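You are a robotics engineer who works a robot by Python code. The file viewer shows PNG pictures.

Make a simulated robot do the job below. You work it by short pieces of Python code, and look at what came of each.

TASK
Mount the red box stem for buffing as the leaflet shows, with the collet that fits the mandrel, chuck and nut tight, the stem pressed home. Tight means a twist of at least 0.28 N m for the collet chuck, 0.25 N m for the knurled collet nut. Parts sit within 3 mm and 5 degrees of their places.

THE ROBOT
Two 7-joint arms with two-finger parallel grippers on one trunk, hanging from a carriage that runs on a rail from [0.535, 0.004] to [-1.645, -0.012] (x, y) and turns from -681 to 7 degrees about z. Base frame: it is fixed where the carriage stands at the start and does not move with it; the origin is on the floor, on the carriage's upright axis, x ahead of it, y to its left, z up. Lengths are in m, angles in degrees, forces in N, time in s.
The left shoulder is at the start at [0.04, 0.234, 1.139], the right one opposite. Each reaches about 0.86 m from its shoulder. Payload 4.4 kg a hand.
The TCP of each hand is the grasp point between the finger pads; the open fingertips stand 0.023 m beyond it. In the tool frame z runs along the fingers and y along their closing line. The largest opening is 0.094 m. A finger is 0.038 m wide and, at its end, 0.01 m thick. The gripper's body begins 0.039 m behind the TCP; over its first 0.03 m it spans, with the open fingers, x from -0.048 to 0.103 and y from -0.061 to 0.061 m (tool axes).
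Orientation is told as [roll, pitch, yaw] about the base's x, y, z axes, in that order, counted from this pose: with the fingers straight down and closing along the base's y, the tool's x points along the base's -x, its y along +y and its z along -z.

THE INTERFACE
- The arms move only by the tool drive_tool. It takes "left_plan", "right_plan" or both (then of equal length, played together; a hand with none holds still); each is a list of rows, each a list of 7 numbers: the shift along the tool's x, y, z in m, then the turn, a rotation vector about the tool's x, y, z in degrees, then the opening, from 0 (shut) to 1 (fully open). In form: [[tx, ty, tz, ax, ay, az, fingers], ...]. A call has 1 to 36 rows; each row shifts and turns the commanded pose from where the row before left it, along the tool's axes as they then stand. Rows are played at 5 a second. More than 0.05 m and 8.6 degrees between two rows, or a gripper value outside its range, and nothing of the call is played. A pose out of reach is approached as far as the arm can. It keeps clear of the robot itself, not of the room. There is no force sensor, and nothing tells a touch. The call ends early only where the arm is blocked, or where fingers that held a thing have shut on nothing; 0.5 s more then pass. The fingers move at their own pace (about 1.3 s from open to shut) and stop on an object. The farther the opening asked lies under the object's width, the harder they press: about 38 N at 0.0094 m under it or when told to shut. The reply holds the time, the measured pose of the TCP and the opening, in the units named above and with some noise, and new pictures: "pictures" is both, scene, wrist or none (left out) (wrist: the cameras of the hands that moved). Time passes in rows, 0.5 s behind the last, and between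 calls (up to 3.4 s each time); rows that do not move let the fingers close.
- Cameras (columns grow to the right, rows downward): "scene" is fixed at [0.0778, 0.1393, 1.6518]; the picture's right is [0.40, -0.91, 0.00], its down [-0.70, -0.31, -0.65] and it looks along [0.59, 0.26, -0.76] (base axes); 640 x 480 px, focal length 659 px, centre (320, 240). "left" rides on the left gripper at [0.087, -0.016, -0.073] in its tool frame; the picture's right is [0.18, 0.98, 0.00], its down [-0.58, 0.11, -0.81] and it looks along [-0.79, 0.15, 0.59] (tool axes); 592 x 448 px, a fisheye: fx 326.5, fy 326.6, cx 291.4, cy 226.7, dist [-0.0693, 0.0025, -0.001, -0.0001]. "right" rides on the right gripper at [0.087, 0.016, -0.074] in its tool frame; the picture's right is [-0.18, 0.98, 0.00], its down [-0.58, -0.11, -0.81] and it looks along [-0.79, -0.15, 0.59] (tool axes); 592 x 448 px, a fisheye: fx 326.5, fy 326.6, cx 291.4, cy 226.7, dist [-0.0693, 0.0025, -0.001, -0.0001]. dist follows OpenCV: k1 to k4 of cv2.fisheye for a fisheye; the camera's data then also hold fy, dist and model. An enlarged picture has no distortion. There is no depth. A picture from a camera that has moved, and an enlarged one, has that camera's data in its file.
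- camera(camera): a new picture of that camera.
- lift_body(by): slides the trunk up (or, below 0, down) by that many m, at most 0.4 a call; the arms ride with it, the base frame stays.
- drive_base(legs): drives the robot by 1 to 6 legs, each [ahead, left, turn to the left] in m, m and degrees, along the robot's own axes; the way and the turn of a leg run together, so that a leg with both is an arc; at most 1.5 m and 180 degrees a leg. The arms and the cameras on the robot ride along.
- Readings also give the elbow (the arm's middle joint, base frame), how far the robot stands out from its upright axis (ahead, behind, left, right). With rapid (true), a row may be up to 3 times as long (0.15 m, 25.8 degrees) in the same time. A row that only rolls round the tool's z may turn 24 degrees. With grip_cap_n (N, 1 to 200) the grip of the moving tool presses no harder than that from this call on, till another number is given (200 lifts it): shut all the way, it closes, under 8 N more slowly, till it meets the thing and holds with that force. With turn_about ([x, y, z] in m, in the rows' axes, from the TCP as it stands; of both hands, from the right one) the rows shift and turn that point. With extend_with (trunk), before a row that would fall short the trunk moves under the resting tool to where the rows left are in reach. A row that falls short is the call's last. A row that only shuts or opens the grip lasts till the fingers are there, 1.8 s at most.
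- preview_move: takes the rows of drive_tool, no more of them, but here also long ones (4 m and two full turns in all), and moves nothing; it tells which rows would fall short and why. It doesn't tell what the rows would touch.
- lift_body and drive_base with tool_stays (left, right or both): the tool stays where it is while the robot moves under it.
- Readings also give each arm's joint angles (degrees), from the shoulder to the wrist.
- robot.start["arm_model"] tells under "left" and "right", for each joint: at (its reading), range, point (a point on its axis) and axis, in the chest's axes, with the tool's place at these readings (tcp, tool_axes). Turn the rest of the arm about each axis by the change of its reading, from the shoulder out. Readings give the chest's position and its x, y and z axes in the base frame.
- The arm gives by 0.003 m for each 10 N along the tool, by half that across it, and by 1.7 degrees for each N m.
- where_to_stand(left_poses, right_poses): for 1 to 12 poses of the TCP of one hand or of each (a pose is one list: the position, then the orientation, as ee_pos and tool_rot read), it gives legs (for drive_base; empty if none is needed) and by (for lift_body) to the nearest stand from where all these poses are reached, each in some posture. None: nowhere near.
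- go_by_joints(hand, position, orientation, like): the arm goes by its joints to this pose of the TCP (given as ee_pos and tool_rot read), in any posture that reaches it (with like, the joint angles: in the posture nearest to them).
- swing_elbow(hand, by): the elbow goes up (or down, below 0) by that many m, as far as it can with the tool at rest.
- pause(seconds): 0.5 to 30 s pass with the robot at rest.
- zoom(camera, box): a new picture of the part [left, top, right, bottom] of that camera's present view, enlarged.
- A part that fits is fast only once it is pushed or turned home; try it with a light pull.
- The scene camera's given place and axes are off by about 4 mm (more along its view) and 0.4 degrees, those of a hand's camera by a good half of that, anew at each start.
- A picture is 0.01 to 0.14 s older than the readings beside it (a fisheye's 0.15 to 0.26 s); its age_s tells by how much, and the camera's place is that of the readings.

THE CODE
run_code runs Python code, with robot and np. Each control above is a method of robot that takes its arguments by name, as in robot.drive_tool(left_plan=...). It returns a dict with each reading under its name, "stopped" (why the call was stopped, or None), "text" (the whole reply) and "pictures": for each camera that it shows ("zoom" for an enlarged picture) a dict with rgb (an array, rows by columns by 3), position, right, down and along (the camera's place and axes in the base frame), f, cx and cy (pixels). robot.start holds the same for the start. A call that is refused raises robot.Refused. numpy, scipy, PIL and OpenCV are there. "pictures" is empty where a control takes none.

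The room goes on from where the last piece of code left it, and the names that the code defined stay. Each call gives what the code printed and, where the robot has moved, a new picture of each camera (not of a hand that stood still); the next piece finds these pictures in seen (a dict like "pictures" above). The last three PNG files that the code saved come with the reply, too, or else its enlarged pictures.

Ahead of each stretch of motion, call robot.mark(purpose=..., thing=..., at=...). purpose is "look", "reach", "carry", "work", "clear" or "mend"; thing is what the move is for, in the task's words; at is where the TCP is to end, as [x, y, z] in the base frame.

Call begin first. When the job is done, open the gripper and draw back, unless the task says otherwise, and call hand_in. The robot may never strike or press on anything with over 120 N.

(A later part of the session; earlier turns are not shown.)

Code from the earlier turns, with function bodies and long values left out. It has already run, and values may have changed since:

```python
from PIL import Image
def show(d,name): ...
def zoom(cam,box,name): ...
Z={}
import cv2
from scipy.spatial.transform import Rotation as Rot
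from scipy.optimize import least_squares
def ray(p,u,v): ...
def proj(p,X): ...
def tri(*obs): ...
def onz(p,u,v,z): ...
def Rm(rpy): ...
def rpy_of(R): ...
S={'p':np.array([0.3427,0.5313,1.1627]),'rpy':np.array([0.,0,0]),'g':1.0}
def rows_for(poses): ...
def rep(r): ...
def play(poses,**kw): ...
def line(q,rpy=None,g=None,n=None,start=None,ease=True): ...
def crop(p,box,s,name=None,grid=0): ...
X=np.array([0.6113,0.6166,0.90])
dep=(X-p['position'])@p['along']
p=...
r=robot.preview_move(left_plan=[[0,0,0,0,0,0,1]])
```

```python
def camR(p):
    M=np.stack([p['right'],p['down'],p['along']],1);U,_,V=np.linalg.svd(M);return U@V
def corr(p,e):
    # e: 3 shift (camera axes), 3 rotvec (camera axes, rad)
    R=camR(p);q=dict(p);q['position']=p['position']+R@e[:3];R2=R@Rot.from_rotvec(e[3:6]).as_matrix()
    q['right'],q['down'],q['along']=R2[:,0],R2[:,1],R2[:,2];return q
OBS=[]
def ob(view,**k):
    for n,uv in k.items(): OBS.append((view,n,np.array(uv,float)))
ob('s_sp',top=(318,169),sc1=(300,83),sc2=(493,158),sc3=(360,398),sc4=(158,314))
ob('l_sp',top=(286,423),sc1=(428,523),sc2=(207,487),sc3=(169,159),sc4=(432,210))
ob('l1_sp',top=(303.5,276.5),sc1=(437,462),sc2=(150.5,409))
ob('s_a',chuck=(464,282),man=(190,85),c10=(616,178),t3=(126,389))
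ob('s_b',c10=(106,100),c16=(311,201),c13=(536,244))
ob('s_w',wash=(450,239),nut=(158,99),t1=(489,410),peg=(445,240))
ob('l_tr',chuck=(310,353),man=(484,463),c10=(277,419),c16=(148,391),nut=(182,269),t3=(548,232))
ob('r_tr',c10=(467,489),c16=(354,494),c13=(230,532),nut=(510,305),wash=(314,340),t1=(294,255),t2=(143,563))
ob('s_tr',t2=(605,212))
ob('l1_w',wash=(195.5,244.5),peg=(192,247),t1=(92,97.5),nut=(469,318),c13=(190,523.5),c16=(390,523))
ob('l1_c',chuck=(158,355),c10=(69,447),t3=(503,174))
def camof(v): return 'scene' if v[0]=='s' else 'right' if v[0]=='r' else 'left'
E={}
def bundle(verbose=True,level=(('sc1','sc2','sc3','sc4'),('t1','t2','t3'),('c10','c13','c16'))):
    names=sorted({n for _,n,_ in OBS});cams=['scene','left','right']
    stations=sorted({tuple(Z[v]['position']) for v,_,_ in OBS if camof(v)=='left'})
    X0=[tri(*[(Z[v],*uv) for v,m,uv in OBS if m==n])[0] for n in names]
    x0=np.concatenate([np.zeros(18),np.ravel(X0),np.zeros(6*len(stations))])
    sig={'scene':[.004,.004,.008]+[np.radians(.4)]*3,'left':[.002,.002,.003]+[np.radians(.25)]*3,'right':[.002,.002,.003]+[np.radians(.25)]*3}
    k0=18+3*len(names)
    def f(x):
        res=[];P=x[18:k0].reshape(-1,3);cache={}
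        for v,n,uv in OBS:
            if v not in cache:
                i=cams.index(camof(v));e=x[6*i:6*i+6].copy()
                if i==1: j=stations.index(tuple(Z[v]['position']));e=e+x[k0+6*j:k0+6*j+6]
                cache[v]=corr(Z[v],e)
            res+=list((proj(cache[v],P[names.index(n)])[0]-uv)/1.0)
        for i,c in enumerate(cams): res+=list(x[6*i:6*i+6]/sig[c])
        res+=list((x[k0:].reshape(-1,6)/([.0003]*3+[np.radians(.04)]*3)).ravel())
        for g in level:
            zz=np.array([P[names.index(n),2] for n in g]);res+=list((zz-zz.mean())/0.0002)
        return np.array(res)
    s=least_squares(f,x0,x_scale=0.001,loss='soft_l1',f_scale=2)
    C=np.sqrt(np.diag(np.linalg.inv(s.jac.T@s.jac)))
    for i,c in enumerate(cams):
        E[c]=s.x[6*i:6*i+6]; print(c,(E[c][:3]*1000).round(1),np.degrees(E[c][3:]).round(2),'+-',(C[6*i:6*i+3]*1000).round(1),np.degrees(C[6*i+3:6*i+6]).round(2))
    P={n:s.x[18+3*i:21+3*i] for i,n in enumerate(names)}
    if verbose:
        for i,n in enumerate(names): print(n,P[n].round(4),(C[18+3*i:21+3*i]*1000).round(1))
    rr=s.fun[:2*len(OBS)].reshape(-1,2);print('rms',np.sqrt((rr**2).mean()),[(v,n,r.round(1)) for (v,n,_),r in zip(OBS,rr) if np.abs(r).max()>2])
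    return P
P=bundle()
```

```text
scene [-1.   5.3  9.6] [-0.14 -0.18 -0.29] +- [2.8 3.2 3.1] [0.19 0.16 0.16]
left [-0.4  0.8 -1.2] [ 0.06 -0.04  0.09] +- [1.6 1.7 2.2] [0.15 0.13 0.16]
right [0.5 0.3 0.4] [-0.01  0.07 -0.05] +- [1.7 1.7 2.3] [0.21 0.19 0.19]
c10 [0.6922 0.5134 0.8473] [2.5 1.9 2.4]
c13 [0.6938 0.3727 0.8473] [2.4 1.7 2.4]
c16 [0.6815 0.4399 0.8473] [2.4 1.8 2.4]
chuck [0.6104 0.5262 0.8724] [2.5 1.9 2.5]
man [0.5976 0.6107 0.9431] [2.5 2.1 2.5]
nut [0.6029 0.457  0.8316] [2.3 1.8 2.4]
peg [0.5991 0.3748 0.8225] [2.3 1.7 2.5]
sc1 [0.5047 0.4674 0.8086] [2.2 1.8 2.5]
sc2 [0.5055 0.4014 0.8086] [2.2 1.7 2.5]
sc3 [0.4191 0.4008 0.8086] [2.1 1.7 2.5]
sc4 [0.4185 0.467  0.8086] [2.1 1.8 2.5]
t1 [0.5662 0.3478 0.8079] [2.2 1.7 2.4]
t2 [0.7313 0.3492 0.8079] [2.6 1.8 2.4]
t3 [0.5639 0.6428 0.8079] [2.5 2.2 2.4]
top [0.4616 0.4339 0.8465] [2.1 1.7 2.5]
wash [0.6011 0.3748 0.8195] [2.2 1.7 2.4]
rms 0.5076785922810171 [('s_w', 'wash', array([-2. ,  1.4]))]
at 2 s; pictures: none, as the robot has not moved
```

```python
p0=robot.start['pictures']['left']
# nominal mount: camera 'right' has no tool-z part
for p,tcp,rpy in [(p0,[0.3427,0.5313,1.1627],[0,-0.1,0]),(Z['l1_full'],[0.4613,0.4573,1.040],[0,0,0]),(robot.start['pictures']['right'],[0.614,0.0907,1.0612],[0,0,0])]:
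    R=Rm(rpy);print(R.T@(p['position']-tcp),(R.T@camR(p)).T.round(4).tolist())
crop(Z['f_L'],[400,100,560,380],3,'a.png');crop(Z['f_R'],[30,60,270,320],3,'b.png')
```

```text
[ 0.08677071 -0.0156     -0.07415156] [[0.1834, 0.983, -0.0003], [-0.5829, 0.1085, -0.8053], [-0.7916, 0.1478, 0.5929]]
[ 0.0869 -0.0158 -0.0739] [[0.1855, 0.9827, -0.0008], [-0.5829, 0.1093, -0.8052], [-0.7911, 0.1498, 0.593]]
[ 0.0877  0.0153 -0.0736] [[-0.1859, 0.9826, -0.0007], [-0.581, -0.1104, -0.8064], [-0.7924, -0.1495, 0.5914]]
at 2 s; pictures: a.png, b.png
```

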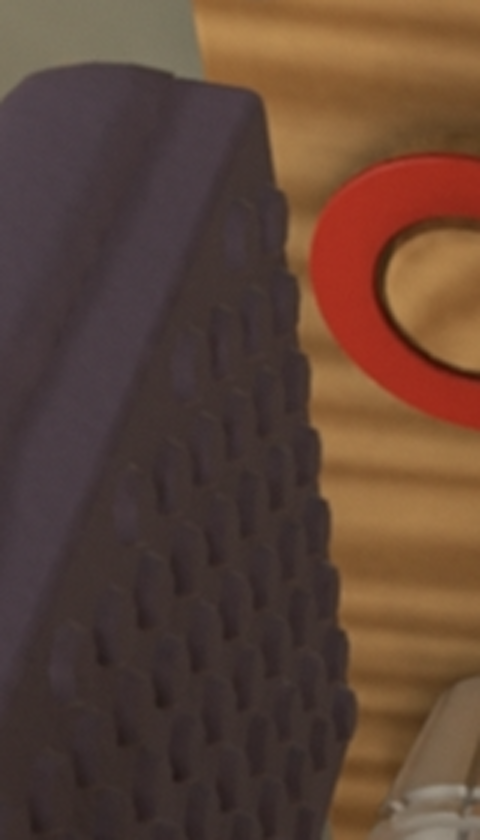

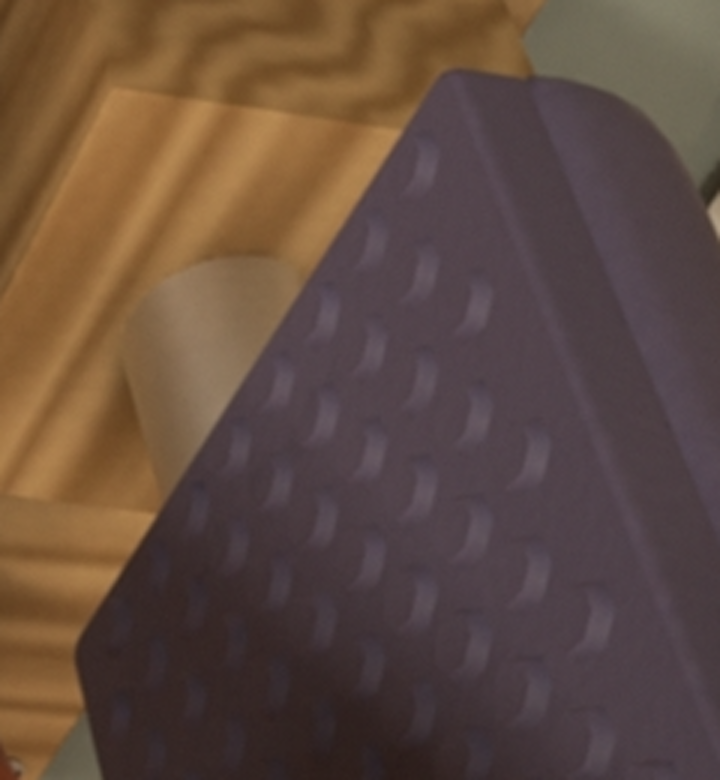

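```python
MP=np.array([0.0872,-0.0156,-0.0735])
MR=camR({'right':[0.185,0.9827,0],'down':[-0.582,0.1096,-0.8057],'along':[-0.7918,0.149,0.5923]})
def intool(p,e=None):
    q=dict(p);q['position']=MP.copy();q['right'],q['down'],q['along']=MR.T
    return corr(q,E['left'] if e is None else e)
def tcp_of(p):
    R=camR(p)@MR.T; return p['position']-R@MP,R
def onplane(p,u,v,ax,val):
    o,d=ray(p,u,v); return o+d*(val-o[ax])/d[ax]
FC=[('f_L',(400+261/3-.5,100+92/3-.5),1,-1),('f_L',(400+354/3-.5,100+742/3-.5),-1,-1),('f_R',(30+446/3-.5,60+68/3-.5),1,1),('f_R',(30+74/3-.5,60+646/3-.5),-1,1)]
for e in [np.zeros(6),E['left']]:
    print([onplane(intool(Z[v],e),*uv,1,sy*0.0473).round(4) for v,uv,sx,sy in FC])
for hy in [0.047,0.0475]:
    def f(x):
        return np.concatenate([np.concatenate([proj(intool(Z[v],x[:6]),[sx*x[6],sy*hy,0.023])[0]-uv for v,uv,sx,sy in FC])/1.5,(x[3:6]-E['left'][3:])/np.radians(.15)])
    s=least_squares(f,np.r_[E['left'],0.015],x_scale=.001);print((s.x[:3]*1000).round(2),np.degrees(s.x[3:6]).round(2),s.x[6],s.fun.round(1),'tool shift',(MR@s.x[:3]*1000).round(2))
print(MR@E['left'][:3]*1000)
```

```text
[array([ 0.0163, -0.0473,  0.0302]), array([-0.0242, -0.0473,  0.0306]), array([0.0221, 0.0473, 0.0224]), array([-0.0134,  0.0473,  0.0222])]
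[array([ 0.0181, -0.0473,  0.027 ]), array([-0.0215, -0.0473,  0.0273]), array([0.0219, 0.0473, 0.0219]), array([-0.0139,  0.0473,  0.0218])]
[-2.02  2.09  0.82] [ 0.04 -0.08  0.31] 0.018464578283007883 [ 0.2  0.4 -0.1 -1.7  0.4 -0.3 -0.6  1.5 -0.1 -0.3  1.4] tool shift [-2.24 -1.64 -1.2 ]
[-2.04  2.39 -0.54] [ 0.04 -0.08  0.31] 0.018661009967227266 [ 0.2  0.4 -0.1 -1.7  0.4 -0.3 -0.6  1.5 -0.1 -0.3  1.4] tool shift [-1.34 -1.82 -2.24]
[ 0.38019563 -0.52431922 -1.38503925]
at 2 s; pictures: none, as the robot has not moved
```

```python
ST={}
def bundle(verbose=True,level=(('sc1','sc2','sc3','sc4'),('t1','t2','t3'),('c10','c13','c16')),fingers=True):
    names=sorted({n for _,n,_ in OBS});cams=['scene','left','right']
    stations=sorted({tuple(Z[v]['position']) for v,_,_ in OBS if camof(v)=='left'})
    X0=[tri(*[(Z[v],*uv) for v,m,uv in OBS if m==n])[0] for n in names]
    x0=np.concatenate([np.zeros(18),np.ravel(X0),np.zeros(6*len(stations)),[0.0186,0.0473,0.023]])
    sig={'scene':[.004,.004,.008]+[np.radians(.4)]*3,'left':[.002,.002,.003]+[np.radians(.25)]*3,'right':[.002,.002,.003]+[np.radians(.25)]*3}
    k0=18+3*len(names)
    def f(x):
        res=[];P=x[18:k0].reshape(-1,3);cache={}
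        for v,n,uv in OBS:
            if v not in cache:
                i=cams.index(camof(v));e=x[6*i:6*i+6].copy()
                if i==1: j=stations.index(tuple(Z[v]['position']));e=e+x[k0+6*j:k0+6*j+6]
                cache[v]=corr(Z[v],e)
            res+=list((proj(cache[v],P[names.index(n)])[0]-uv)/1.0)
        for i,c in enumerate(cams): res+=list(x[6*i:6*i+6]/sig[c])
        res+=list((x[k0:-3].reshape(-1,6)/([.0003]*3+[np.radians(.05)]*3)).ravel())
        for g in level:
            zz=np.array([P[names.index(n),2] for n in g]);res+=list((zz-zz.mean())/0.0002)
        res+=list((x[-3:]-[0.0188,0.0473,0.023])/[.0005,.0004,.0004])
        if fingers:
            for v,uv,sx,sy in FC: res+=list((proj(intool(Z[v],x[6:12]),[sx*x[-3],sy*x[-2],x[-1]])[0]-uv)/2)
        return np.array(res)
    s=least_squares(f,x0,x_scale=0.001,loss='soft_l1',f_scale=2)
    C=np.sqrt(np.diag(np.linalg.inv(s.jac.T@s.jac)))
    for i,c in enumerate(cams):
        E[c]=s.x[6*i:6*i+6]; print(c,(E[c][:3]*1000).round(1),np.degrees(E[c][3:]).round(2),'+-',(C[6*i:6*i+3]*1000).round(1),np.degrees(C[6*i+3:6*i+6]).round(2))
    for j,st in enumerate(stations): ST[st]=s.x[k0+6*j:k0+6*j+6]; print(' st',np.array(st),(ST[st][:3]*1000).round(2),np.degrees(ST[st][3:]).round(2))
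    P={n:s.x[18+3*i:21+3*i] for i,n in enumerate(names)}
    if verbose:
        for i,n in enumerate(names): print(n,P[n].round(4),(C[18+3*i:21+3*i]*1000).round(1))
    rr=s.fun[:2*len(OBS)].reshape(-1,2);print('fing',s.x[-3:],s.fun[-8:].round(1),'rms',np.sqrt((rr**2).mean()),[(v,n,r.round(1)) for (v,n,_),r in zip(OBS,rr) if np.abs(r).max()>2])
    return P
def C_(v):
    p=Z[v];return corr(p,E[camof(v)]+ST.get(tuple(p['position']),0))
P=bundle()
def circ(c,r,n=90):
    a=np.linspace(0,2*np.pi,n);return np.stack([c[0]+r*np.cos(a),c[1]+r*np.sin(a),np.full(n,c[2])],1)
def overlay(p,circles,name,s=2,box=None):
    im=p['rgb'];box=box or [0,0,im.shape[1],im.shape[0]]
    c=crop(im,box,s).copy()
    for cc,r in circles:
        uv=(proj(p,circ(cc,r,72))-box[:2]+.5)*s-.5
        for u,v in uv:
            if abs(u)<1e4 and abs(v)<1e4: cv2.circle(c,(int(round(u)),int(round(v))),1,(0,255,255),-1)
    Image.fromarray(c).save(name)
def at(n,z): return [P[n][0],P[n][1],z]
zt=P['top'][2]
overlay(C_('s_sp'),[(P['top'],.0107),(at('top',zt-.002),.0127),(at('top',zt-.022),.019),(at('top',zt-.040),.019)],'a.png',3,[220,100,440,320])
zm=P['man'][2];zc=P['chuck'][2]
overlay(C_('s_a'),[(P['man'],.0085),(at('man',zm-.035),.011),(at('man',zm-.095),.011),(P['chuck'],.016),(at('chuck',zc-.016),.021),(at('chuck',zc-.066),.021)],'b.png',2)
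overlay(C_('s_w'),[(P['wash'],.02),(P['wash'],.013),(P['nut'],.013),(at('nut',.8065),.024),(at('peg',.8065),.016)],'c.png',2)
```

```text
scene [-0.2  5.2 10.5] [-0.08 -0.11 -0.13] +- [2.6 3.  2.5] [0.18 0.16 0.13]
left [-1.9  2.2 -0.2] [ 0.   -0.12  0.26] +- [0.4 0.5 1. ] [0.15 0.13 0.12]
right [0.  1.  0.9] [-0.05 -0.04  0.05] +- [1.4 1.6 1.8] [0.21 0.18 0.17]
 st [0.2558 0.5157 1.2367] [0.07 0.05 0.03] [-0.01  0.03 -0.01]
 st [0.3744 0.4415 1.1139] [-0.07 -0.04 -0.04] [ 0.02 -0.03  0.  ]
c10 [0.694  0.5118 0.8483] [1.6 0.9 1.7]
c13 [0.6951 0.3712 0.8483] [1.6 0.9 1.7]
c16 [0.6831 0.4383 0.8483] [1.6 0.8 1.7]
chuck [0.6123 0.5247 0.8735] [1.6 0.9 1.8]
man [0.5996 0.609  0.9442] [1.7 1.1 1.8]
nut [0.6047 0.4557 0.8325] [1.4 0.8 1.7]
peg [0.6006 0.3736 0.8233] [1.4 0.8 1.8]
sc1 [0.5066 0.4664 0.8094] [1.2 0.7 1.8]
sc2 [0.5071 0.4005 0.8094] [1.1 0.7 1.8]
sc3 [0.4208 0.4001 0.8094] [1.  0.7 1.8]
sc4 [0.4204 0.4662 0.8094] [1.  0.7 1.8]
t1 [0.5677 0.3467 0.8087] [1.2 0.8 1.7]
t2 [0.7326 0.3477 0.8087] [1.9 1.1 1.7]
t3 [0.5665 0.6417 0.8087] [1.4 1.2 1.7]
top [0.4634 0.4329 0.8473] [1.  0.6 1.8]
wash [0.6026 0.3737 0.8203] [1.3 0.8 1.7]
fing [0.01864073 0.0473599  0.02304119] [ 0.1  0.2 -0.  -1.3  0.3 -0.1 -0.6  1.3] rms 0.5063139673263415 [('s_w', 'wash', array([-2. ,  1.4]))]
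at 2 s; pictures: a.png, b.png, c.png
```

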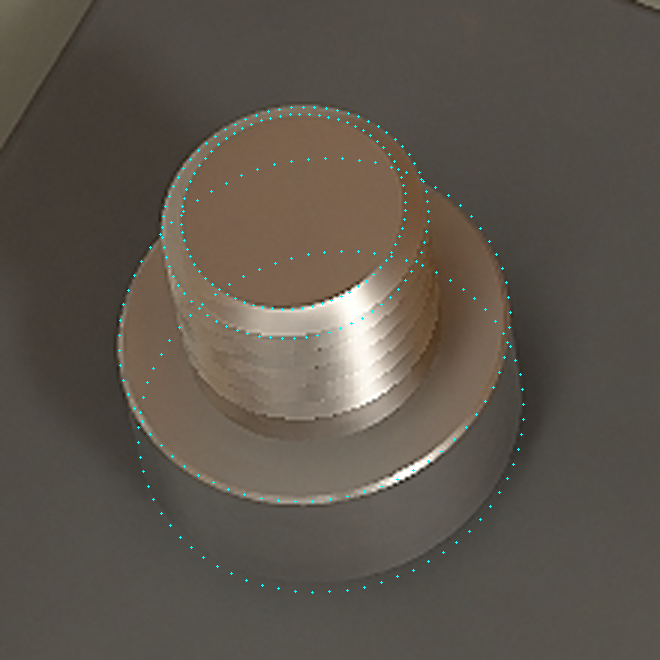

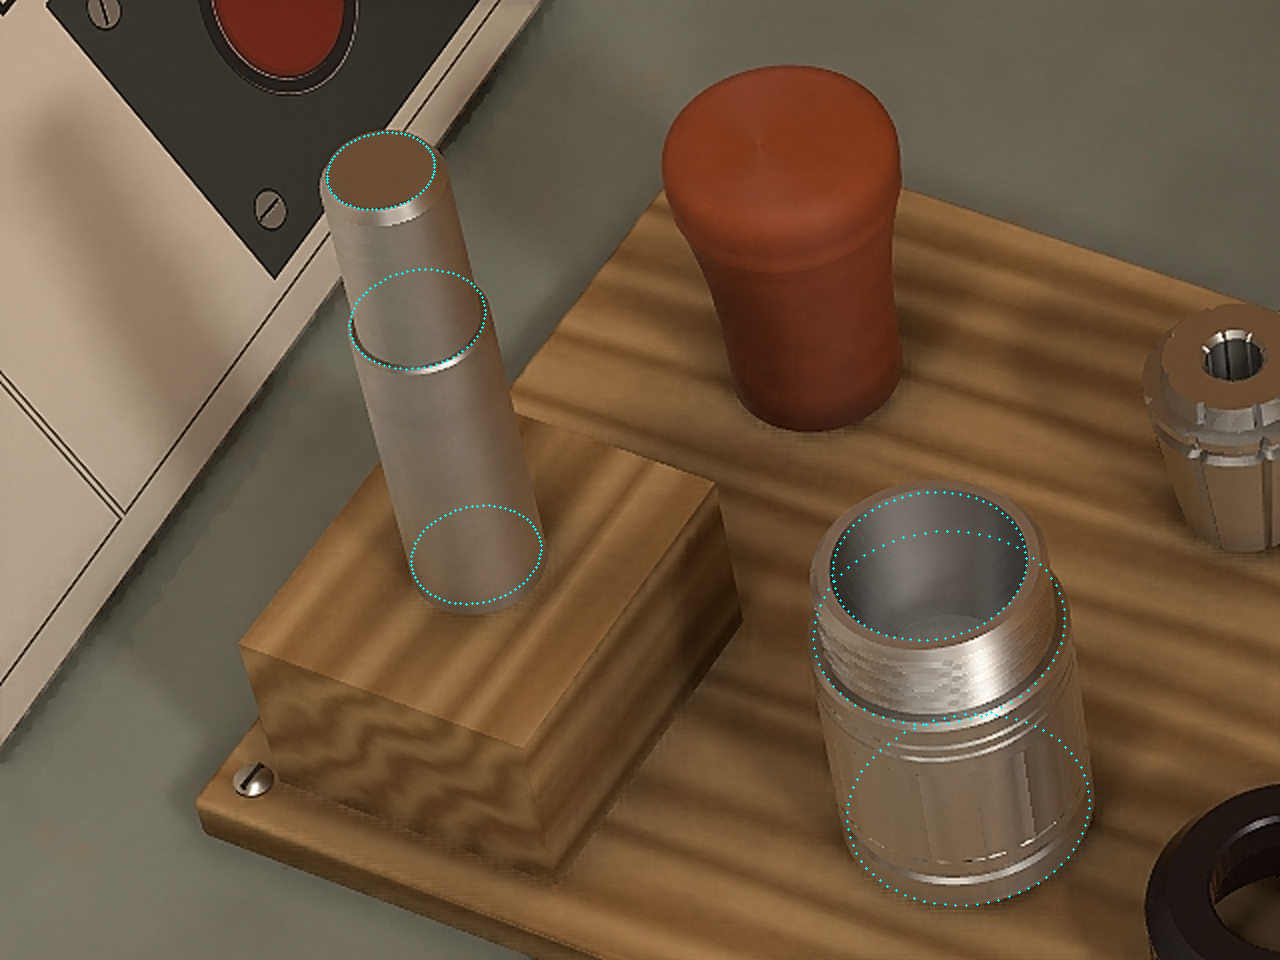

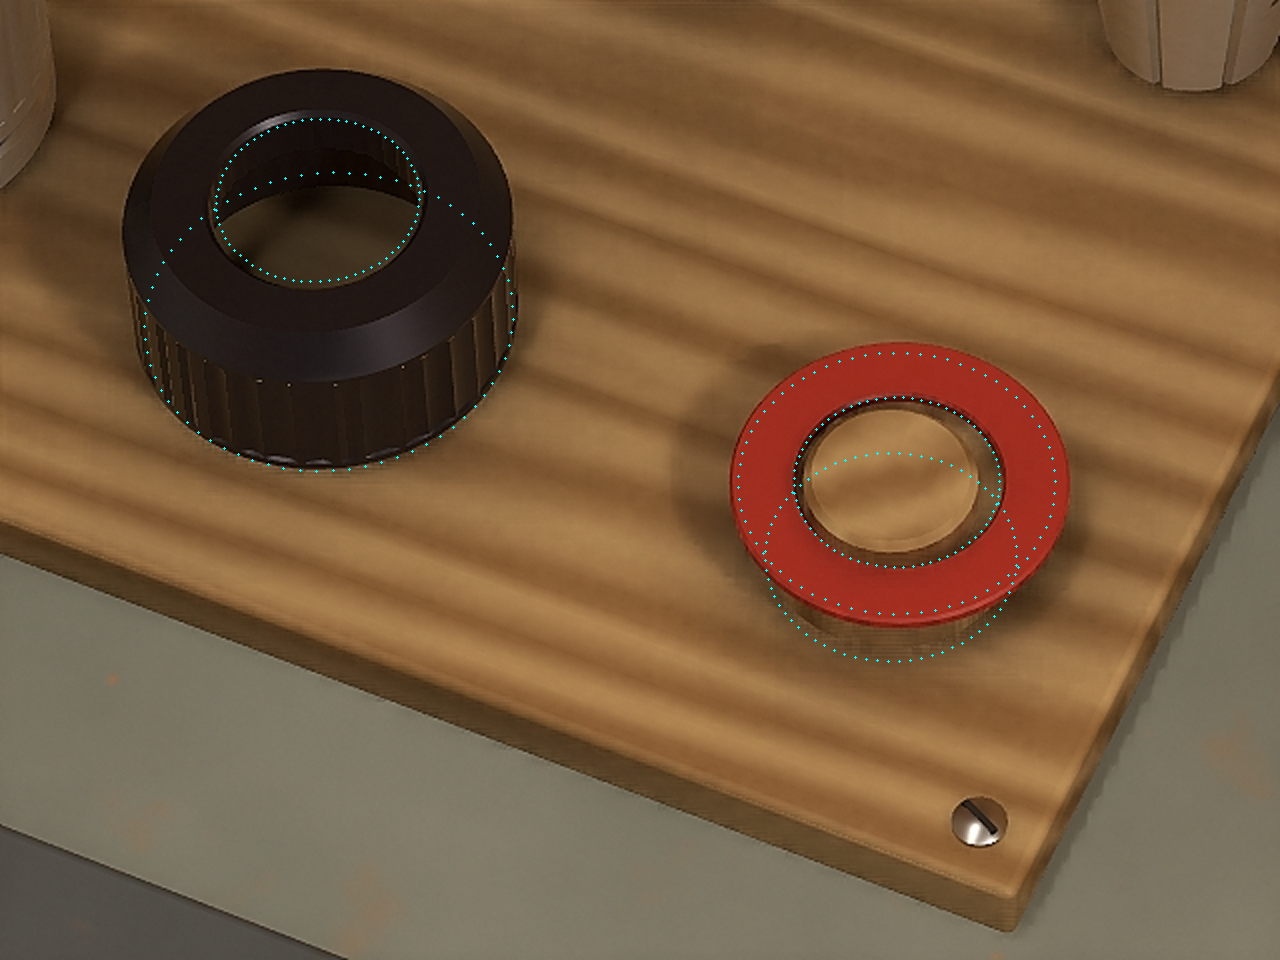

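```python
def now():
    p=robot.camera(camera='left')['pictures']['left'];t,R=tcp_of(p);print('tcp from cam',t.round(4),rpy_of(R).round(2),'d mm',((t-S['p'])*1000).round(1));return t,R
r=play(line([0.601,0.374,0.862],g=0.64,n=12),pictures='wrist')
t,R=tcp_of(r['pictures']['left']);print(t,rpy_of(R))
now()
```

```text
t 4.9 pos [0.594, 0.3776, 0.8721] rot [0.0, -0.1, 0.0] w 0.0601 | d mm [-7.   3.6 10.1] cmd rpy [0. 0. 0.] J [-66.4, 146.8, 23.0, 79.0, 130.3, -47.2, 17.1] stop None
[0.59289762 0.37782149 0.87230174] [-0.07075996 -0.01376673  0.07376313]
tcp from cam [0.5929 0.3778 0.8723] [-0.07 -0.01  0.07] d mm [-8.1  3.8 10.3]
at 5 s; pictures: scene, left
```

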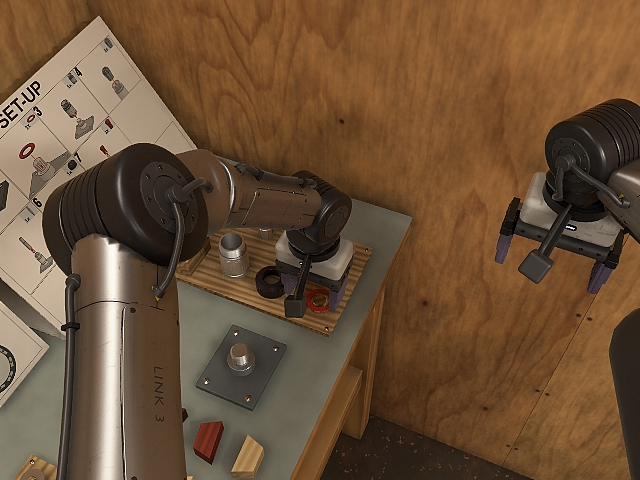

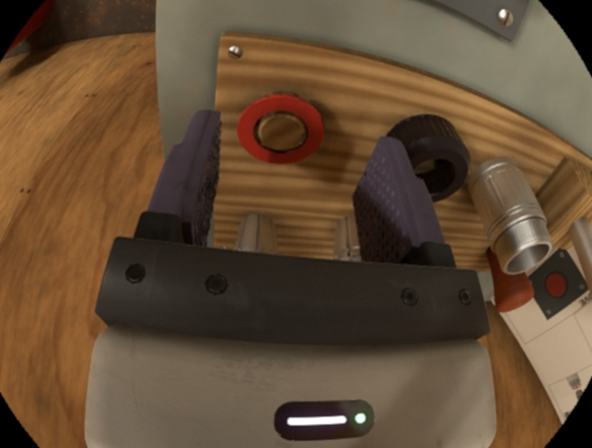

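```python
print(r['text'])
AM=robot.start['arm_model']['left']
A_at=np.array(AM['at']);A_rng=np.array(AM['range']);A_pt=np.array(AM['point']);A_ax=np.array(AM['axis']);A_ax/=np.linalg.norm(A_ax,axis=1)[:,None]
def fk(q,chest=np.array([-0.0005,0,1.1381])):
    R=np.eye(3);t=np.zeros(3);pts=[];axs=[]
    for i in range(7):
        pts.append(R@A_pt[i]+t+chest);axs.append(R@A_ax[i])
        Ri=Rot.from_rotvec(A_ax[i]*np.radians(q[i]-A_at[i])).as_matrix();ti=A_pt[i]-Ri@A_pt[i]
        t=R@ti+t;R=R@Ri
    return R@np.array(AM['tcp'])+t+chest,R@np.array(AM['tool_axes']).T,np.array(pts),np.array(axs)
q=np.array(r['left_joint angles']);print(fk(q)[0],fk(q)[2][3])
def ik(p,rpy,ez,q0,chest=np.array([-0.0005,0,1.1381])):
    Rt=Rm(rpy)
    def f(q):
        t,R,pts,_=fk(q,chest);return np.r_[t-p,0.3*Rot.from_matrix(R@Rt.T).as_rotvec(),0.3*(pts[3][2]-ez)]
    s=least_squares(f,q0);return s.x,np.abs(s.fun).max(),fk(s.x,chest)[2][3]
qq=q.copy()
for ez in [1.28,1.25,1.2,1.15,1.1,1.05,1.0]:
    qq,e,el=ik(np.array(r['left_ee_pos']),[0,0,0],ez,qq);print(ez,qq.round(0),round(e,4),el.round(3))
Z['l2_w']=zoom('left',[215,30,345,175],'a.png')
Z['l2_n']=zoom('left',[380,100,570,290],'b.png')
Z['l2_s']=zoom('left',[470,0,540,50],'c.png')
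```

```text
time_s: 4.9
left_ee_pos: [0.594, 0.3776, 0.8721]
left_tool_rot: [0.0, -0.1, 0.0]
left_grip_width: 0.0601
left_joint angles: [-66.4, 146.8, 23.0, 79.0, 130.3, -47.2, 17.1]
left_elbow: [0.3471, 0.4289, 1.2398]
left hand out of reach, approached as far as the arm can: row 11 (row 11: joint 1, 2 at its end (1 is at the shoulder); short by 0.011 m and 0.0 degrees)
right_ee_pos: [0.614, 0.0907, 1.0611]
right_tool_rot: [0.0, 0.0, 0.0]
right_grip_width: 0.0941
right_joint angles: [94.4, -7.5, -80.8, 47.7, -92.6, 99.3, -124.7]
right_elbow: [0.4067, -0.1546, 1.1727]
left joints allow a turn about the tool's z of: [190.0, -150.0]
trunk travel left (down, up): [-0.516, 0.254]
robot x, y, heading: [0.0024, 0.0002, 0.0]
stands out: [0.668, 0.094, 0.507, 0.299]
chest position: [-0.0005, -0.0001, 1.1381]
chest axes: [[1.0, 0.0, 0.0001], [0.0, 1.0, -0.0001], [-0.0001, 0.0001, 1.0]]
[0.59227774 0.37731587 0.87123903] [0.34435464 0.42919483 1.23979167]
1.28 [-63. 167.  -6.  79. 180. -37. -14.] 0.0017 [0.379 0.322 1.274]
1.25 [-69. 183. -29.  79. 222. -45. -42.] 0.0 [0.398 0.229 1.25 ]
1.2 [-77. 194. -49.  79. 247. -57. -54.] 0.0 [0.404 0.169 1.2  ]
1.15 [-86. 199. -66.  79. 261. -68. -57.] 0.0 [0.403 0.139 1.15 ]
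1.1 [-95. 202. -81.  79. 273. -79. -58.] 0.0 [0.397 0.125 1.1  ]
1.05 [-105.  202.  -97.   79.  284.  -88.  -56.] 0.0 [0.388 0.124 1.05 ]
1.0 [-114.  199. -113.   79.  295.  -98.  -53.] 0.0 [0.375 0.137 1.   ]
at 5 s; pictures: a.png, b.png, c.png
```

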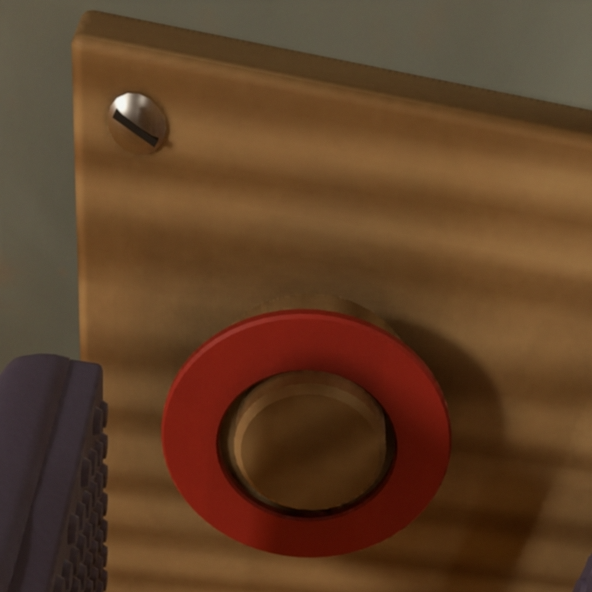

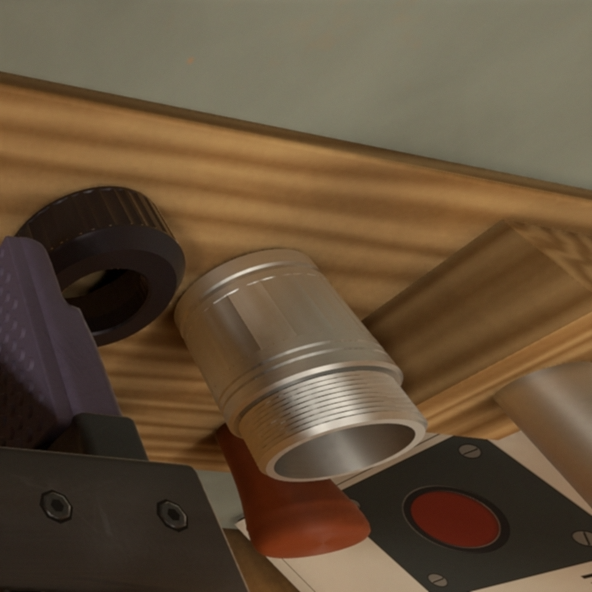

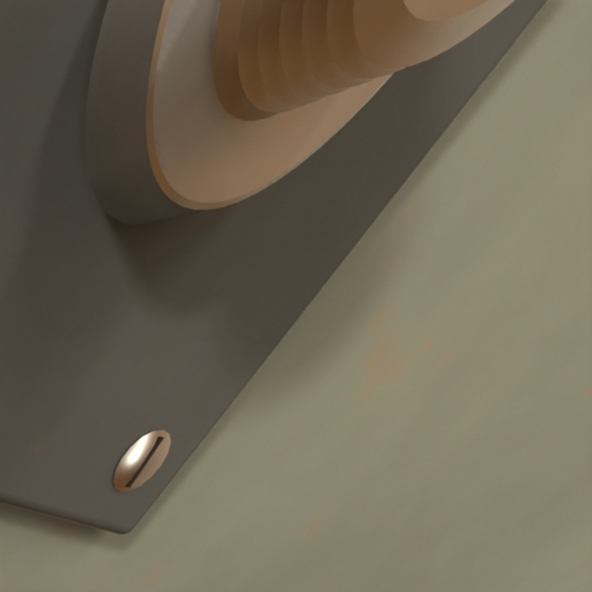

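```python
from scipy.optimize import minimize
WP={'wash':(0.602,0.374,0.837),'sp_lo':(0.463,0.433,0.843),'sp_mid':(0.463,0.433,0.92),'sp_hi':(0.463,0.433,1.07),'chuck':(0.612,0.525,0.85),'collet':(0.683,0.438,0.855),'man':(0.6,0.609,0.92),'man_hi':(0.6,0.609,1.0),'nut':(0.605,0.456,0.835),'stem':(0.69,0.60,0.855),'stem_hi':(0.66,0.58,1.0)}
def rv(a,t):
    K=np.array([[0,-a[2],a[1]],[a[2],0,-a[0]],[-a[1],a[0],0]]);return np.eye(3)+np.sin(t)*K+(1-np.cos(t))*K@K
def fk(q,chest=np.array([-0.0005,0,1.1381])):
    R=np.eye(3);t=np.zeros(3);pts=[];axs=[]
    for i in range(7):
        pts.append(R@A_pt[i]+t+chest);axs.append(R@A_ax[i])
        Ri=rv(A_ax[i],np.radians(q[i]-A_at[i]));ti=A_pt[i]-Ri@A_pt[i]
        t=R@ti+t;R=R@Ri
    return R@np.array(AM['tcp'])+t+chest,R@np.array(AM['tool_axes']).T,np.array(pts),np.array(axs)
def newton(p,Rt,q,chest,it=30):
    q=q.copy()
    for _ in range(it):
        t,R,pts,axs=fk(q,chest);J=np.r_[np.cross(axs,t-pts).T,axs.T]
        e=np.r_[p-t,Rot.from_matrix(Rt@R.T).as_rotvec()]
        if np.abs(e).max()<1e-5: return q,J
        dq=J.T@np.linalg.solve(J@J.T+1e-6*np.eye(6),e);dq*=min(1,0.2/np.abs(dq).max());q+=np.degrees(dq)
    return None,None
def manifold(p,q0,chest,rpy=(0,0,0)):
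    Rt=Rm(rpy);q,J=newton(np.array(p),Rt,q0,chest,60);out=[]
    if q is None: return out
    for sg in (1,-1):
        qq,JJ=q.copy(),J;prev=sg*np.linalg.svd(J)[2][-1]
        for k in range(35):
            out.append(qq.copy());n=np.linalg.svd(JJ)[2][-1];n*=np.sign(n@prev);prev=n
            qq,JJ=newton(np.array(p),Rt,qq+5*n,chest)
            if qq is None:break
    return out
def marg(q): return min((q-A_rng[:,0]).min(),(A_rng[:,1]-q).min())
qA=np.array([-29,121,17,104,114,-70,22.])
for dx,dz in [(0,0),(0,-.1),(0,-.15),(.1,0),(.1,-.1),(.1,-.15),(.15,-.1),(.2,-.1),(.2,0)]:
    ch=np.array([dx,0,1.1381+dz]);s=''
    for n,p in WP.items():
        m=manifold(p,qA,ch)
        s+=' %s:%s'%(n,int(max(map(marg,m))) if m else None)
    print(dx,dz,s)
```

```text
0 0  wash:-4 sp_lo:10 sp_mid:20 sp_hi:30 chuck:-8 collet:-17 man:-6 man_hi:2 nut:-5 stem:None stem_hi:None
0 -0.1  wash:3 sp_lo:23 sp_mid:28 sp_hi:24 chuck:3 collet:-6 man:4 man_hi:7 nut:4 stem:None stem_hi:None
0 -0.15  wash:6 sp_lo:27 sp_mid:30 sp_hi:20 chuck:6 collet:-4 man:6 man_hi:6 nut:7 stem:None stem_hi:None
0.1 0  wash:4 sp_lo:22 sp_mid:19 sp_hi:20 chuck:6 collet:0 man:15 man_hi:24 nut:6 stem:-11 stem_hi:14
0.1 -0.1  wash:14 sp_lo:18 sp_mid:19 sp_hi:27 chuck:19 collet:8 man:25 man_hi:28 nut:17 stem:2 stem_hi:18
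0.1 -0.15  wash:17 sp_lo:18 sp_mid:20 sp_hi:22 chuck:23 collet:11 man:28 man_hi:24 nut:21 stem:7 stem_hi:18
0.15 -0.1  wash:20 sp_lo:10 sp_mid:11 sp_hi:20 chuck:28 collet:14 man:37 man_hi:30 nut:24 stem:12 stem_hi:26
0.2 -0.1  wash:20 sp_lo:3 sp_mid:4 sp_hi:14 chuck:37 collet:21 man:37 man_hi:31 nut:28 stem:22 stem_hi:30
0.2 0  wash:12 sp_lo:8 sp_mid:4 sp_hi:6 chuck:22 collet:10 man:45 man_hi:39 nut:17 stem:7 stem_hi:33
at 5 s; pictures: none, as the robot has not moved
```

```python
Z['s0']=robot.start['pictures']['scene'];Z['r0']=robot.start['pictures']['right'];Z['l0']=robot.start['pictures']['left']
s0=C_('s0')
print('wall/floor',onz(s0,372,416,0),onz(s0,530,477,0))
print('table corners',onz(s0,412,218,.8),onz(s0,205,152,.8),onz(s0,292,478,.8))
print('leaflet foot',onz(s0,204,159,.8),onz(s0,72,341,.8))
print('wall knot',tri((s0,536,391),(C_('r0'),259,129)),tri((s0,583,316),(C_('r0'),236,275)))
print('floor r',onz(C_('r0'),266,22,0))
ob('l2_w',t1=(138,126),peg=(313,453),wash=(307,443))
ob('l2_s',sc2=(145,461))
ob('l2_n',chuck=(344,451))
ob('s_a',stem=(379.5,72.5));ob('l1_c',stem=(287,504))
P=bundle()
for dx,dz in [(.1,-.15),(.1,-.18),(.12,-.14),(.12,-.17)]:
    ch=np.array([dx,0,1.1381+dz]);print(dx,dz)
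    for n,p in WP.items():
        m=manifold(p,qA,ch);b=max(m,key=marg)
        print('  ',n,int(marg(b)),b.round(0),fk(b,ch)[2][3].round(2))
```

```text
wall/floor [8.39974426e-01 3.28145967e-01 2.22044605e-16] [ 0.84877778 -0.09079175  0.        ]
table corners [0.83582506 0.30479703 0.8       ] [0.83588561 0.71385849 0.8       ] [0.34888565 0.29955615 0.8       ]
leaflet foot [0.81850767 0.7057892  0.8       ] [0.39955471 0.68371621 0.8       ]
wall knot (array([0.3512, 0.1255, 1.2977]), [0.0585, 0.0585]) (array([0.507 , 0.082 , 1.1313]), [0.0308, 0.0308])
floor r [ 0.84670468 -0.04401075  0.        ]
scene [-0.7  4.1  9.2] [-0.13 -0.08 -0.18] +- [2.5 2.9 1.9] [0.17 0.14 0.13]
left [-2.1  2.2 -0.1] [ 0.   -0.04  0.3 ] +- [0.3 0.5 1. ] [0.1  0.09 0.11]
right [-0.6  1.   1.1] [-0.09 -0.04  0.04] +- [1.2 1.5 1.7] [0.2  0.17 0.17]
 st [0.2558 0.5157 1.2367] [0.05 0.02 0.03] [-0.01  0.02 -0.  ]
 st [0.3744 0.4415 1.1139] [-0.01 -0.02 -0.03] [ 0.02 -0.03 -0.  ]
 st [0.5057 0.3622 0.9458] [-0.03 -0.   -0.01] [-0.    0.02  0.  ]
c10 [0.6947 0.5123 0.8474] [1.2 0.6 1.3]
c13 [0.6959 0.3714 0.8474] [1.2 0.5 1.3]
c16 [0.6838 0.4387 0.8474] [1.1 0.5 1.3]
chuck [0.6108 0.5246 0.8748] [0.9 0.5 1. ]
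man [0.5997 0.6094 0.9441] [1.5 0.9 1.6]
nut [0.6052 0.4561 0.8316] [1.  0.5 1.3]
peg [0.6011 0.3739 0.8229] [1.1 0.4 1.4]
sc1 [0.5071 0.4668 0.8084] [0.9 0.5 1.4]
sc2 [0.5078 0.401  0.8084] [0.9 0.5 1.4]
sc3 [0.4211 0.4003 0.8084] [0.8 0.5 1.5]
sc4 [0.4207 0.4666 0.8084] [0.8 0.6 1.5]
stem [0.6855 0.5994 0.8724] [2.1 1.3 2.2]
t1 [0.568  0.3464 0.8081] [0.9 0.4 1.3]
t2 [0.7333 0.3477 0.8081] [1.4 0.8 1.3]
t3 [0.5667 0.6423 0.8081] [1.2 0.9 1.3]
top [0.4636 0.4332 0.8466] [0.8 0.4 1.5]
wash [0.6028 0.3734 0.8191] [1.  0.4 1.3]
fing [0.01863057 0.04734791 0.02304536] [ 0.1  0.3 -0.1 -1.2  0.3 -0.1 -0.6  1.2] rms 26.39363639071575 [('s_w', 'wash', array([-1. ,  3.9])), ('s_w', 't1', array([2. , 0.5])), ('l1_w', 'wash', array([-2.4, -0.3])), ('l2_s', 'sc2', array([-265.2,  -69.5]))]
0.1 -0.15
   wash 17 [-47. 129.  31. 104. 112. -63.  34.] [0.34 0.51 1.14]
   sp_lo 18 [-10. 107.   3. 125.  99. -74.  36.] [0.19 0.59 1.09]
   sp_mid 20 [ -2. 109.   7. 123. 108. -83.  34.] [0.18 0.59 1.11]
   sp_hi 22 [  4. 123.  13. 111. 127. -92.  24.] [0.16 0.54 1.2 ]
   chuck 23 [-43. 123.  21.  86. 117. -67.   9.] [0.31 0.54 1.12]
   collet 11 [-55. 134.  33.  79. 122. -68.  15.] [0.38 0.49 1.12]
   man 28 [-38. 119.  23.  73. 117. -81.  -4.] [0.28 0.56 1.12]
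   man_hi 24 [-33. 123.  25.  67. 120. -89.  -7.] [0.28 0.54 1.15]
   nut 21 [-45. 124.  25.  96. 113. -65.  21.] [0.32 0.54 1.13]
   stem 7 [-59. 140.   7.  50. 152. -69. -21.] [0.4  0.47 1.11]
   stem_hi 18 [-47. 129.  38.  56. 120. -91.  -7.] [0.34 0.51 1.14]
0.1 -0.18
   wash 19 [-46. 127.  35. 103. 112. -68.  34.] [0.33 0.52 1.11]
   sp_lo 19 [ -6. 107.   4. 125. 103. -78.  35.] [0.18 0.59 1.07]
   sp_mid 22 [ -1. 110.   9. 121. 112. -86.  33.] [0.17 0.58 1.09]
   sp_hi 20 [  4. 126.  15. 107. 130. -95.  23.] [0.16 0.53 1.18]
   chuck 25 [-41. 121.  24.  86. 116. -73.   9.] [0.3  0.55 1.1 ]
   collet 12 [-53. 133.  36.  78. 120. -73.  15.] [0.37 0.49 1.1 ]
   man 28 [-37. 119.  27.  71. 116. -85.  -4.] [0.28 0.56 1.09]
   man_hi 22 [-32. 124.  25.  64. 121. -93.  -8.] [0.28 0.54 1.13]
   nut 23 [-43. 123.  28.  96. 113. -70.  21.] [0.31 0.54 1.1 ]
   stem 8 [-57. 138.  13.  49. 145. -73. -19.] [0.39 0.48 1.09]
   stem_hi 17 [-48. 130.  42.  52. 118. -96.  -8.] [0.34 0.51 1.11]
0.12 -0.14
   wash 19 [-46. 127.  29. 108. 109. -62.  36.] [0.35 0.52 1.14]
   sp_lo 15 [ 112.   91. -111.  129.   91.  -91.   38.] [0.19 0.61 1.  ]
   sp_mid 17 [  7. 102.   1. 127. 104. -89.  36.] [0.18 0.6  1.08]
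   sp_hi 23 [  9. 123.   7. 115. 127. -91.  24.] [0.16 0.55 1.21]
   chuck 26 [-40. 120.  19.  91. 114. -67.  11.] [0.31 0.55 1.13]
   collet 13 [-51. 134.  28.  84. 122. -64.  16.] [0.39 0.5  1.14]
   man 31 [-33. 116.  20.  78. 114. -80.  -2.] [0.28 0.57 1.13]
   man_hi 26 [-28. 119.  22.  73. 117. -89.  -5.] [0.28 0.56 1.15]
   nut 23 [-42. 122.  23. 100. 111. -64.  23.] [0.32 0.55 1.13]
   stem 10 [-55. 136.   9.  58. 145. -66. -18.] [0.4  0.49 1.13]
   stem_hi 21 [-43. 125.  36.  63. 118. -90.  -4.] [0.34 0.53 1.15]
0.12 -0.17
   wash 21 [-44. 125.  33. 108. 110. -67.  36.] [0.34 0.53 1.11]
   sp_lo 15 [ 114.   90. -107.  128.   94.  -96.   38.] [0.19 0.61 0.97]
   sp_mid 18 [  7. 110.   0. 125. 111. -85.  33.] [0.17 0.59 1.1 ]
   sp_hi 21 [  9. 126.   9. 111. 130. -93.  23.] [0.16 0.54 1.19]
   chuck 28 [-38. 119.  22.  90. 113. -72.  11.] [0.3  0.56 1.1 ]
   collet 14 [-51. 131.  34.  84. 118. -71.  18.] [0.38 0.51 1.11]
   man 30 [-31. 117.  21.  77. 115. -83.  -3.] [0.28 0.56 1.11]
   man_hi 24 [-26. 123.  19.  70. 121. -90.  -7.] [0.28 0.54 1.14]
   nut 25 [-40. 120.  26. 100. 110. -69.  23.] [0.31 0.55 1.1 ]
   stem 12 [-53. 134.  15.  57. 139. -71. -15.] [0.39 0.5  1.1 ]
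   stem_hi 20 [-44. 126.  40.  60. 116. -95.  -5.] [0.34 0.53 1.12]
at 5 s; pictures: none, as the robot has not moved
```

```python
OBS[:]=[(v,'sc1' if v=='l2_s' else n,uv) for v,n,uv in OBS]
robot.mark(purpose='reach',thing='red washer',at=[0.6025,0.3735,0.837])
r=robot.drive_base(legs=[[0.11,0,0]],tool_stays='left');print(r['text'])
print({a:b for a,b in r['pictures']['scene'].items() if a!='rgb'})
if r['stopped'] is None:
    r=robot.lift_body(by=-0.16,tool_stays='left');print(r['text'])
now()
```

```text
time_s: 7.9
left_ee_pos: [0.591, 0.3776, 0.8718]
left_tool_rot: [0.0, -0.1, 0.1]
left_grip_width: 0.0601
left_joint angles: [-53.4, 143.5, 9.6, 105.0, 119.6, -33.8, 30.6]
left_elbow: [0.4113, 0.454, 1.2949]
right_ee_pos: [0.722, 0.0929, 1.0613]
right_tool_rot: [0.0, 0.0, 0.1]
right_grip_width: 0.0941
right_joint angles: [94.4, -7.5, -80.8, 47.7, -92.6, 99.3, -124.7]
right_elbow: [0.51, -0.152, 1.1711]
trunk travel left (down, up): [-0.516, 0.254]
robot x, y, heading: [0.1111, 0.0001, -0.1]
stands out: [0.668, 0.094, 0.531, 0.299]
chest position: [0.1082, -0.0001, 1.1402]
chest axes: [[1.0, 0.0011, 0.0001], [-0.0011, 1.0, -0.0002], [-0.0001, 0.0002, 1.0]]
{'position': array([0.0778, 0.1393, 1.6518]), 'right': array([ 0.4044, -0.9146,  0.    ]), 'down': array([-0.6988, -0.309 , -0.6451]), 'along': array([ 0.59  ,  0.2609, -0.7641]), 'f': 659.4, 'cx': 320.0, 'cy': 240.0, 'age_s': 0.075}
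time_s: 10.7
left_ee_pos: [0.5907, 0.3787, 0.8719]
left_tool_rot: [0.0, 0.0, 0.1]
left_grip_width: 0.0601
left_joint angles: [-32.3, 140.7, 11.3, 106.8, 128.8, -53.9, 24.0]
left_elbow: [0.3317, 0.4692, 1.2127]
right_ee_pos: [0.7218, 0.0919, 0.902]
right_tool_rot: [0.0, 0.0, 0.1]
right_grip_width: 0.0941
right_joint angles: [94.6, -7.4, -81.0, 47.7, -92.3, 99.3, -124.7]
right_elbow: [0.5146, -0.1546, 1.0109]
trunk travel left (down, up): [-0.356, 0.414]
robot x, y, heading: [0.1112, 0.0001, -0.1]
stands out: [0.668, 0.094, 0.547, 0.299]
chest position: [0.1086, 0.0009, 0.979]
chest axes: [[1.0, 0.0011, -0.0001], [-0.0011, 1.0, 0.0], [0.0001, 0.0, 1.0]]
tcp from cam [0.5912 0.3779 0.8735] [ 0.01 -0.04  0.02] d mm [-9.8  3.9 11.5]
at 11 s; pictures: scene, right
```

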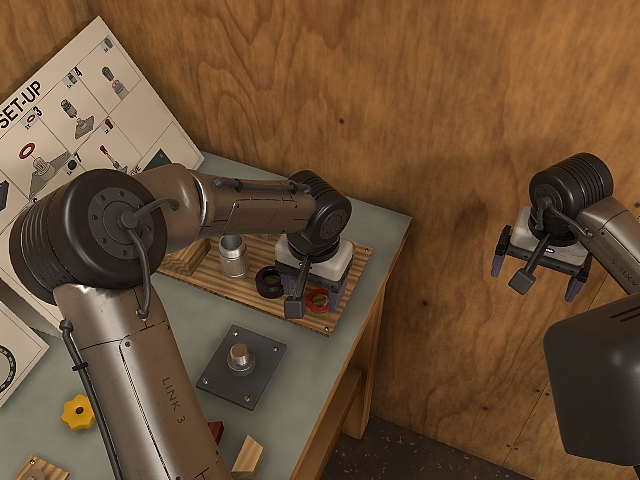

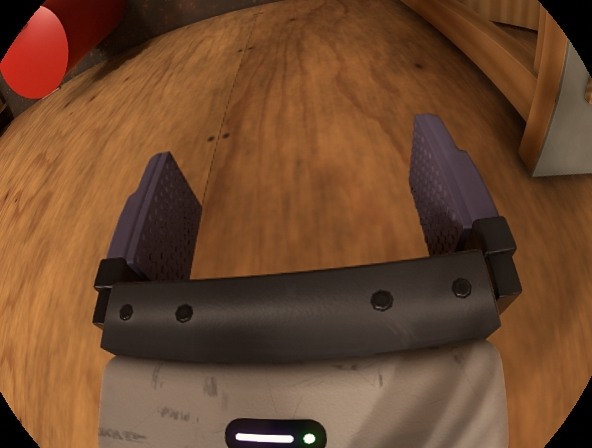

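```python
S['p']=np.array([0.591,0.378,0.8724])
P=bundle()
Z['l3_w']=zoom('left',[215,30,345,175],'a.png')
overlay(C_('l3_w'),[(P['wash'],.0215),(P['wash'],.01325),(P['t1'],.0035)],'b.png',2)
overlay(C_('l2_w'),[(P['wash'],.0215),(P['wash'],.01325),(P['t1'],.0035)],'c.png',2)
```

```text
scene [-2.1  3.9 10.8] [-0.16 -0.01 -0.19] +- [2.4 2.8 1.8] [0.16 0.14 0.13]
left [-1.8  2.3 -0.2] [ 0.03 -0.16  0.27] +- [0.3 0.5 1. ] [0.1  0.09 0.11]
right [-0.1  0.8  1. ] [-0.07  0.02  0.02] +- [1.2 1.5 1.7] [0.2  0.17 0.17]
 st [0.2558 0.5157 1.2367] [0.05 0.05 0.08] [-0.02  0.03 -0.02]
 st [0.3744 0.4415 1.1139] [-0.08 -0.05 -0.18] [ 0.02 -0.02 -0.03]
 st [0.5057 0.3622 0.9458] [0.03 0.   0.08] [-0.   -0.01  0.04]
c10 [0.6934 0.5114 0.8485] [1.1 0.6 1.2]
c13 [0.6946 0.3711 0.8485] [1.1 0.5 1.2]
c16 [0.6826 0.4381 0.8485] [1.1 0.5 1.2]
chuck [0.6107 0.5241 0.8747] [0.9 0.5 1. ]
man [0.5989 0.6085 0.9447] [1.5 0.9 1.6]
nut [0.6043 0.4555 0.8327] [0.9 0.5 1.2]
peg [0.6001 0.3736 0.8243] [1.  0.4 1.3]
sc1 [0.5062 0.4662 0.8099] [0.8 0.4 1. ]
sc2 [0.5067 0.4003 0.8099] [0.8 0.4 1. ]
sc3 [0.4205 0.3999 0.8099] [0.8 0.5 1. ]
sc4 [0.4201 0.466  0.8099] [0.8 0.5 1. ]
stem [0.6847 0.5985 0.8728] [2.1 1.3 2.2]
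t1 [0.5675 0.3464 0.809 ] [0.8 0.4 1.2]
t2 [0.7321 0.3475 0.809 ] [1.3 0.8 1.2]
t3 [0.566  0.6411 0.809 ] [1.1 0.8 1.2]
top [0.463  0.4328 0.8477] [0.8 0.4 1.2]
wash [0.602  0.3732 0.8201] [0.9 0.4 1.2]
fing [0.0186374  0.04735531 0.02304241] [ 0.1  0.3 -0.  -1.3  0.3 -0.2 -0.5  1.3] rms 0.6794499086506947 [('s_w', 'wash', array([-1.2,  3.5]))]
at 11 s; pictures: a.png, b.png, c.png
```

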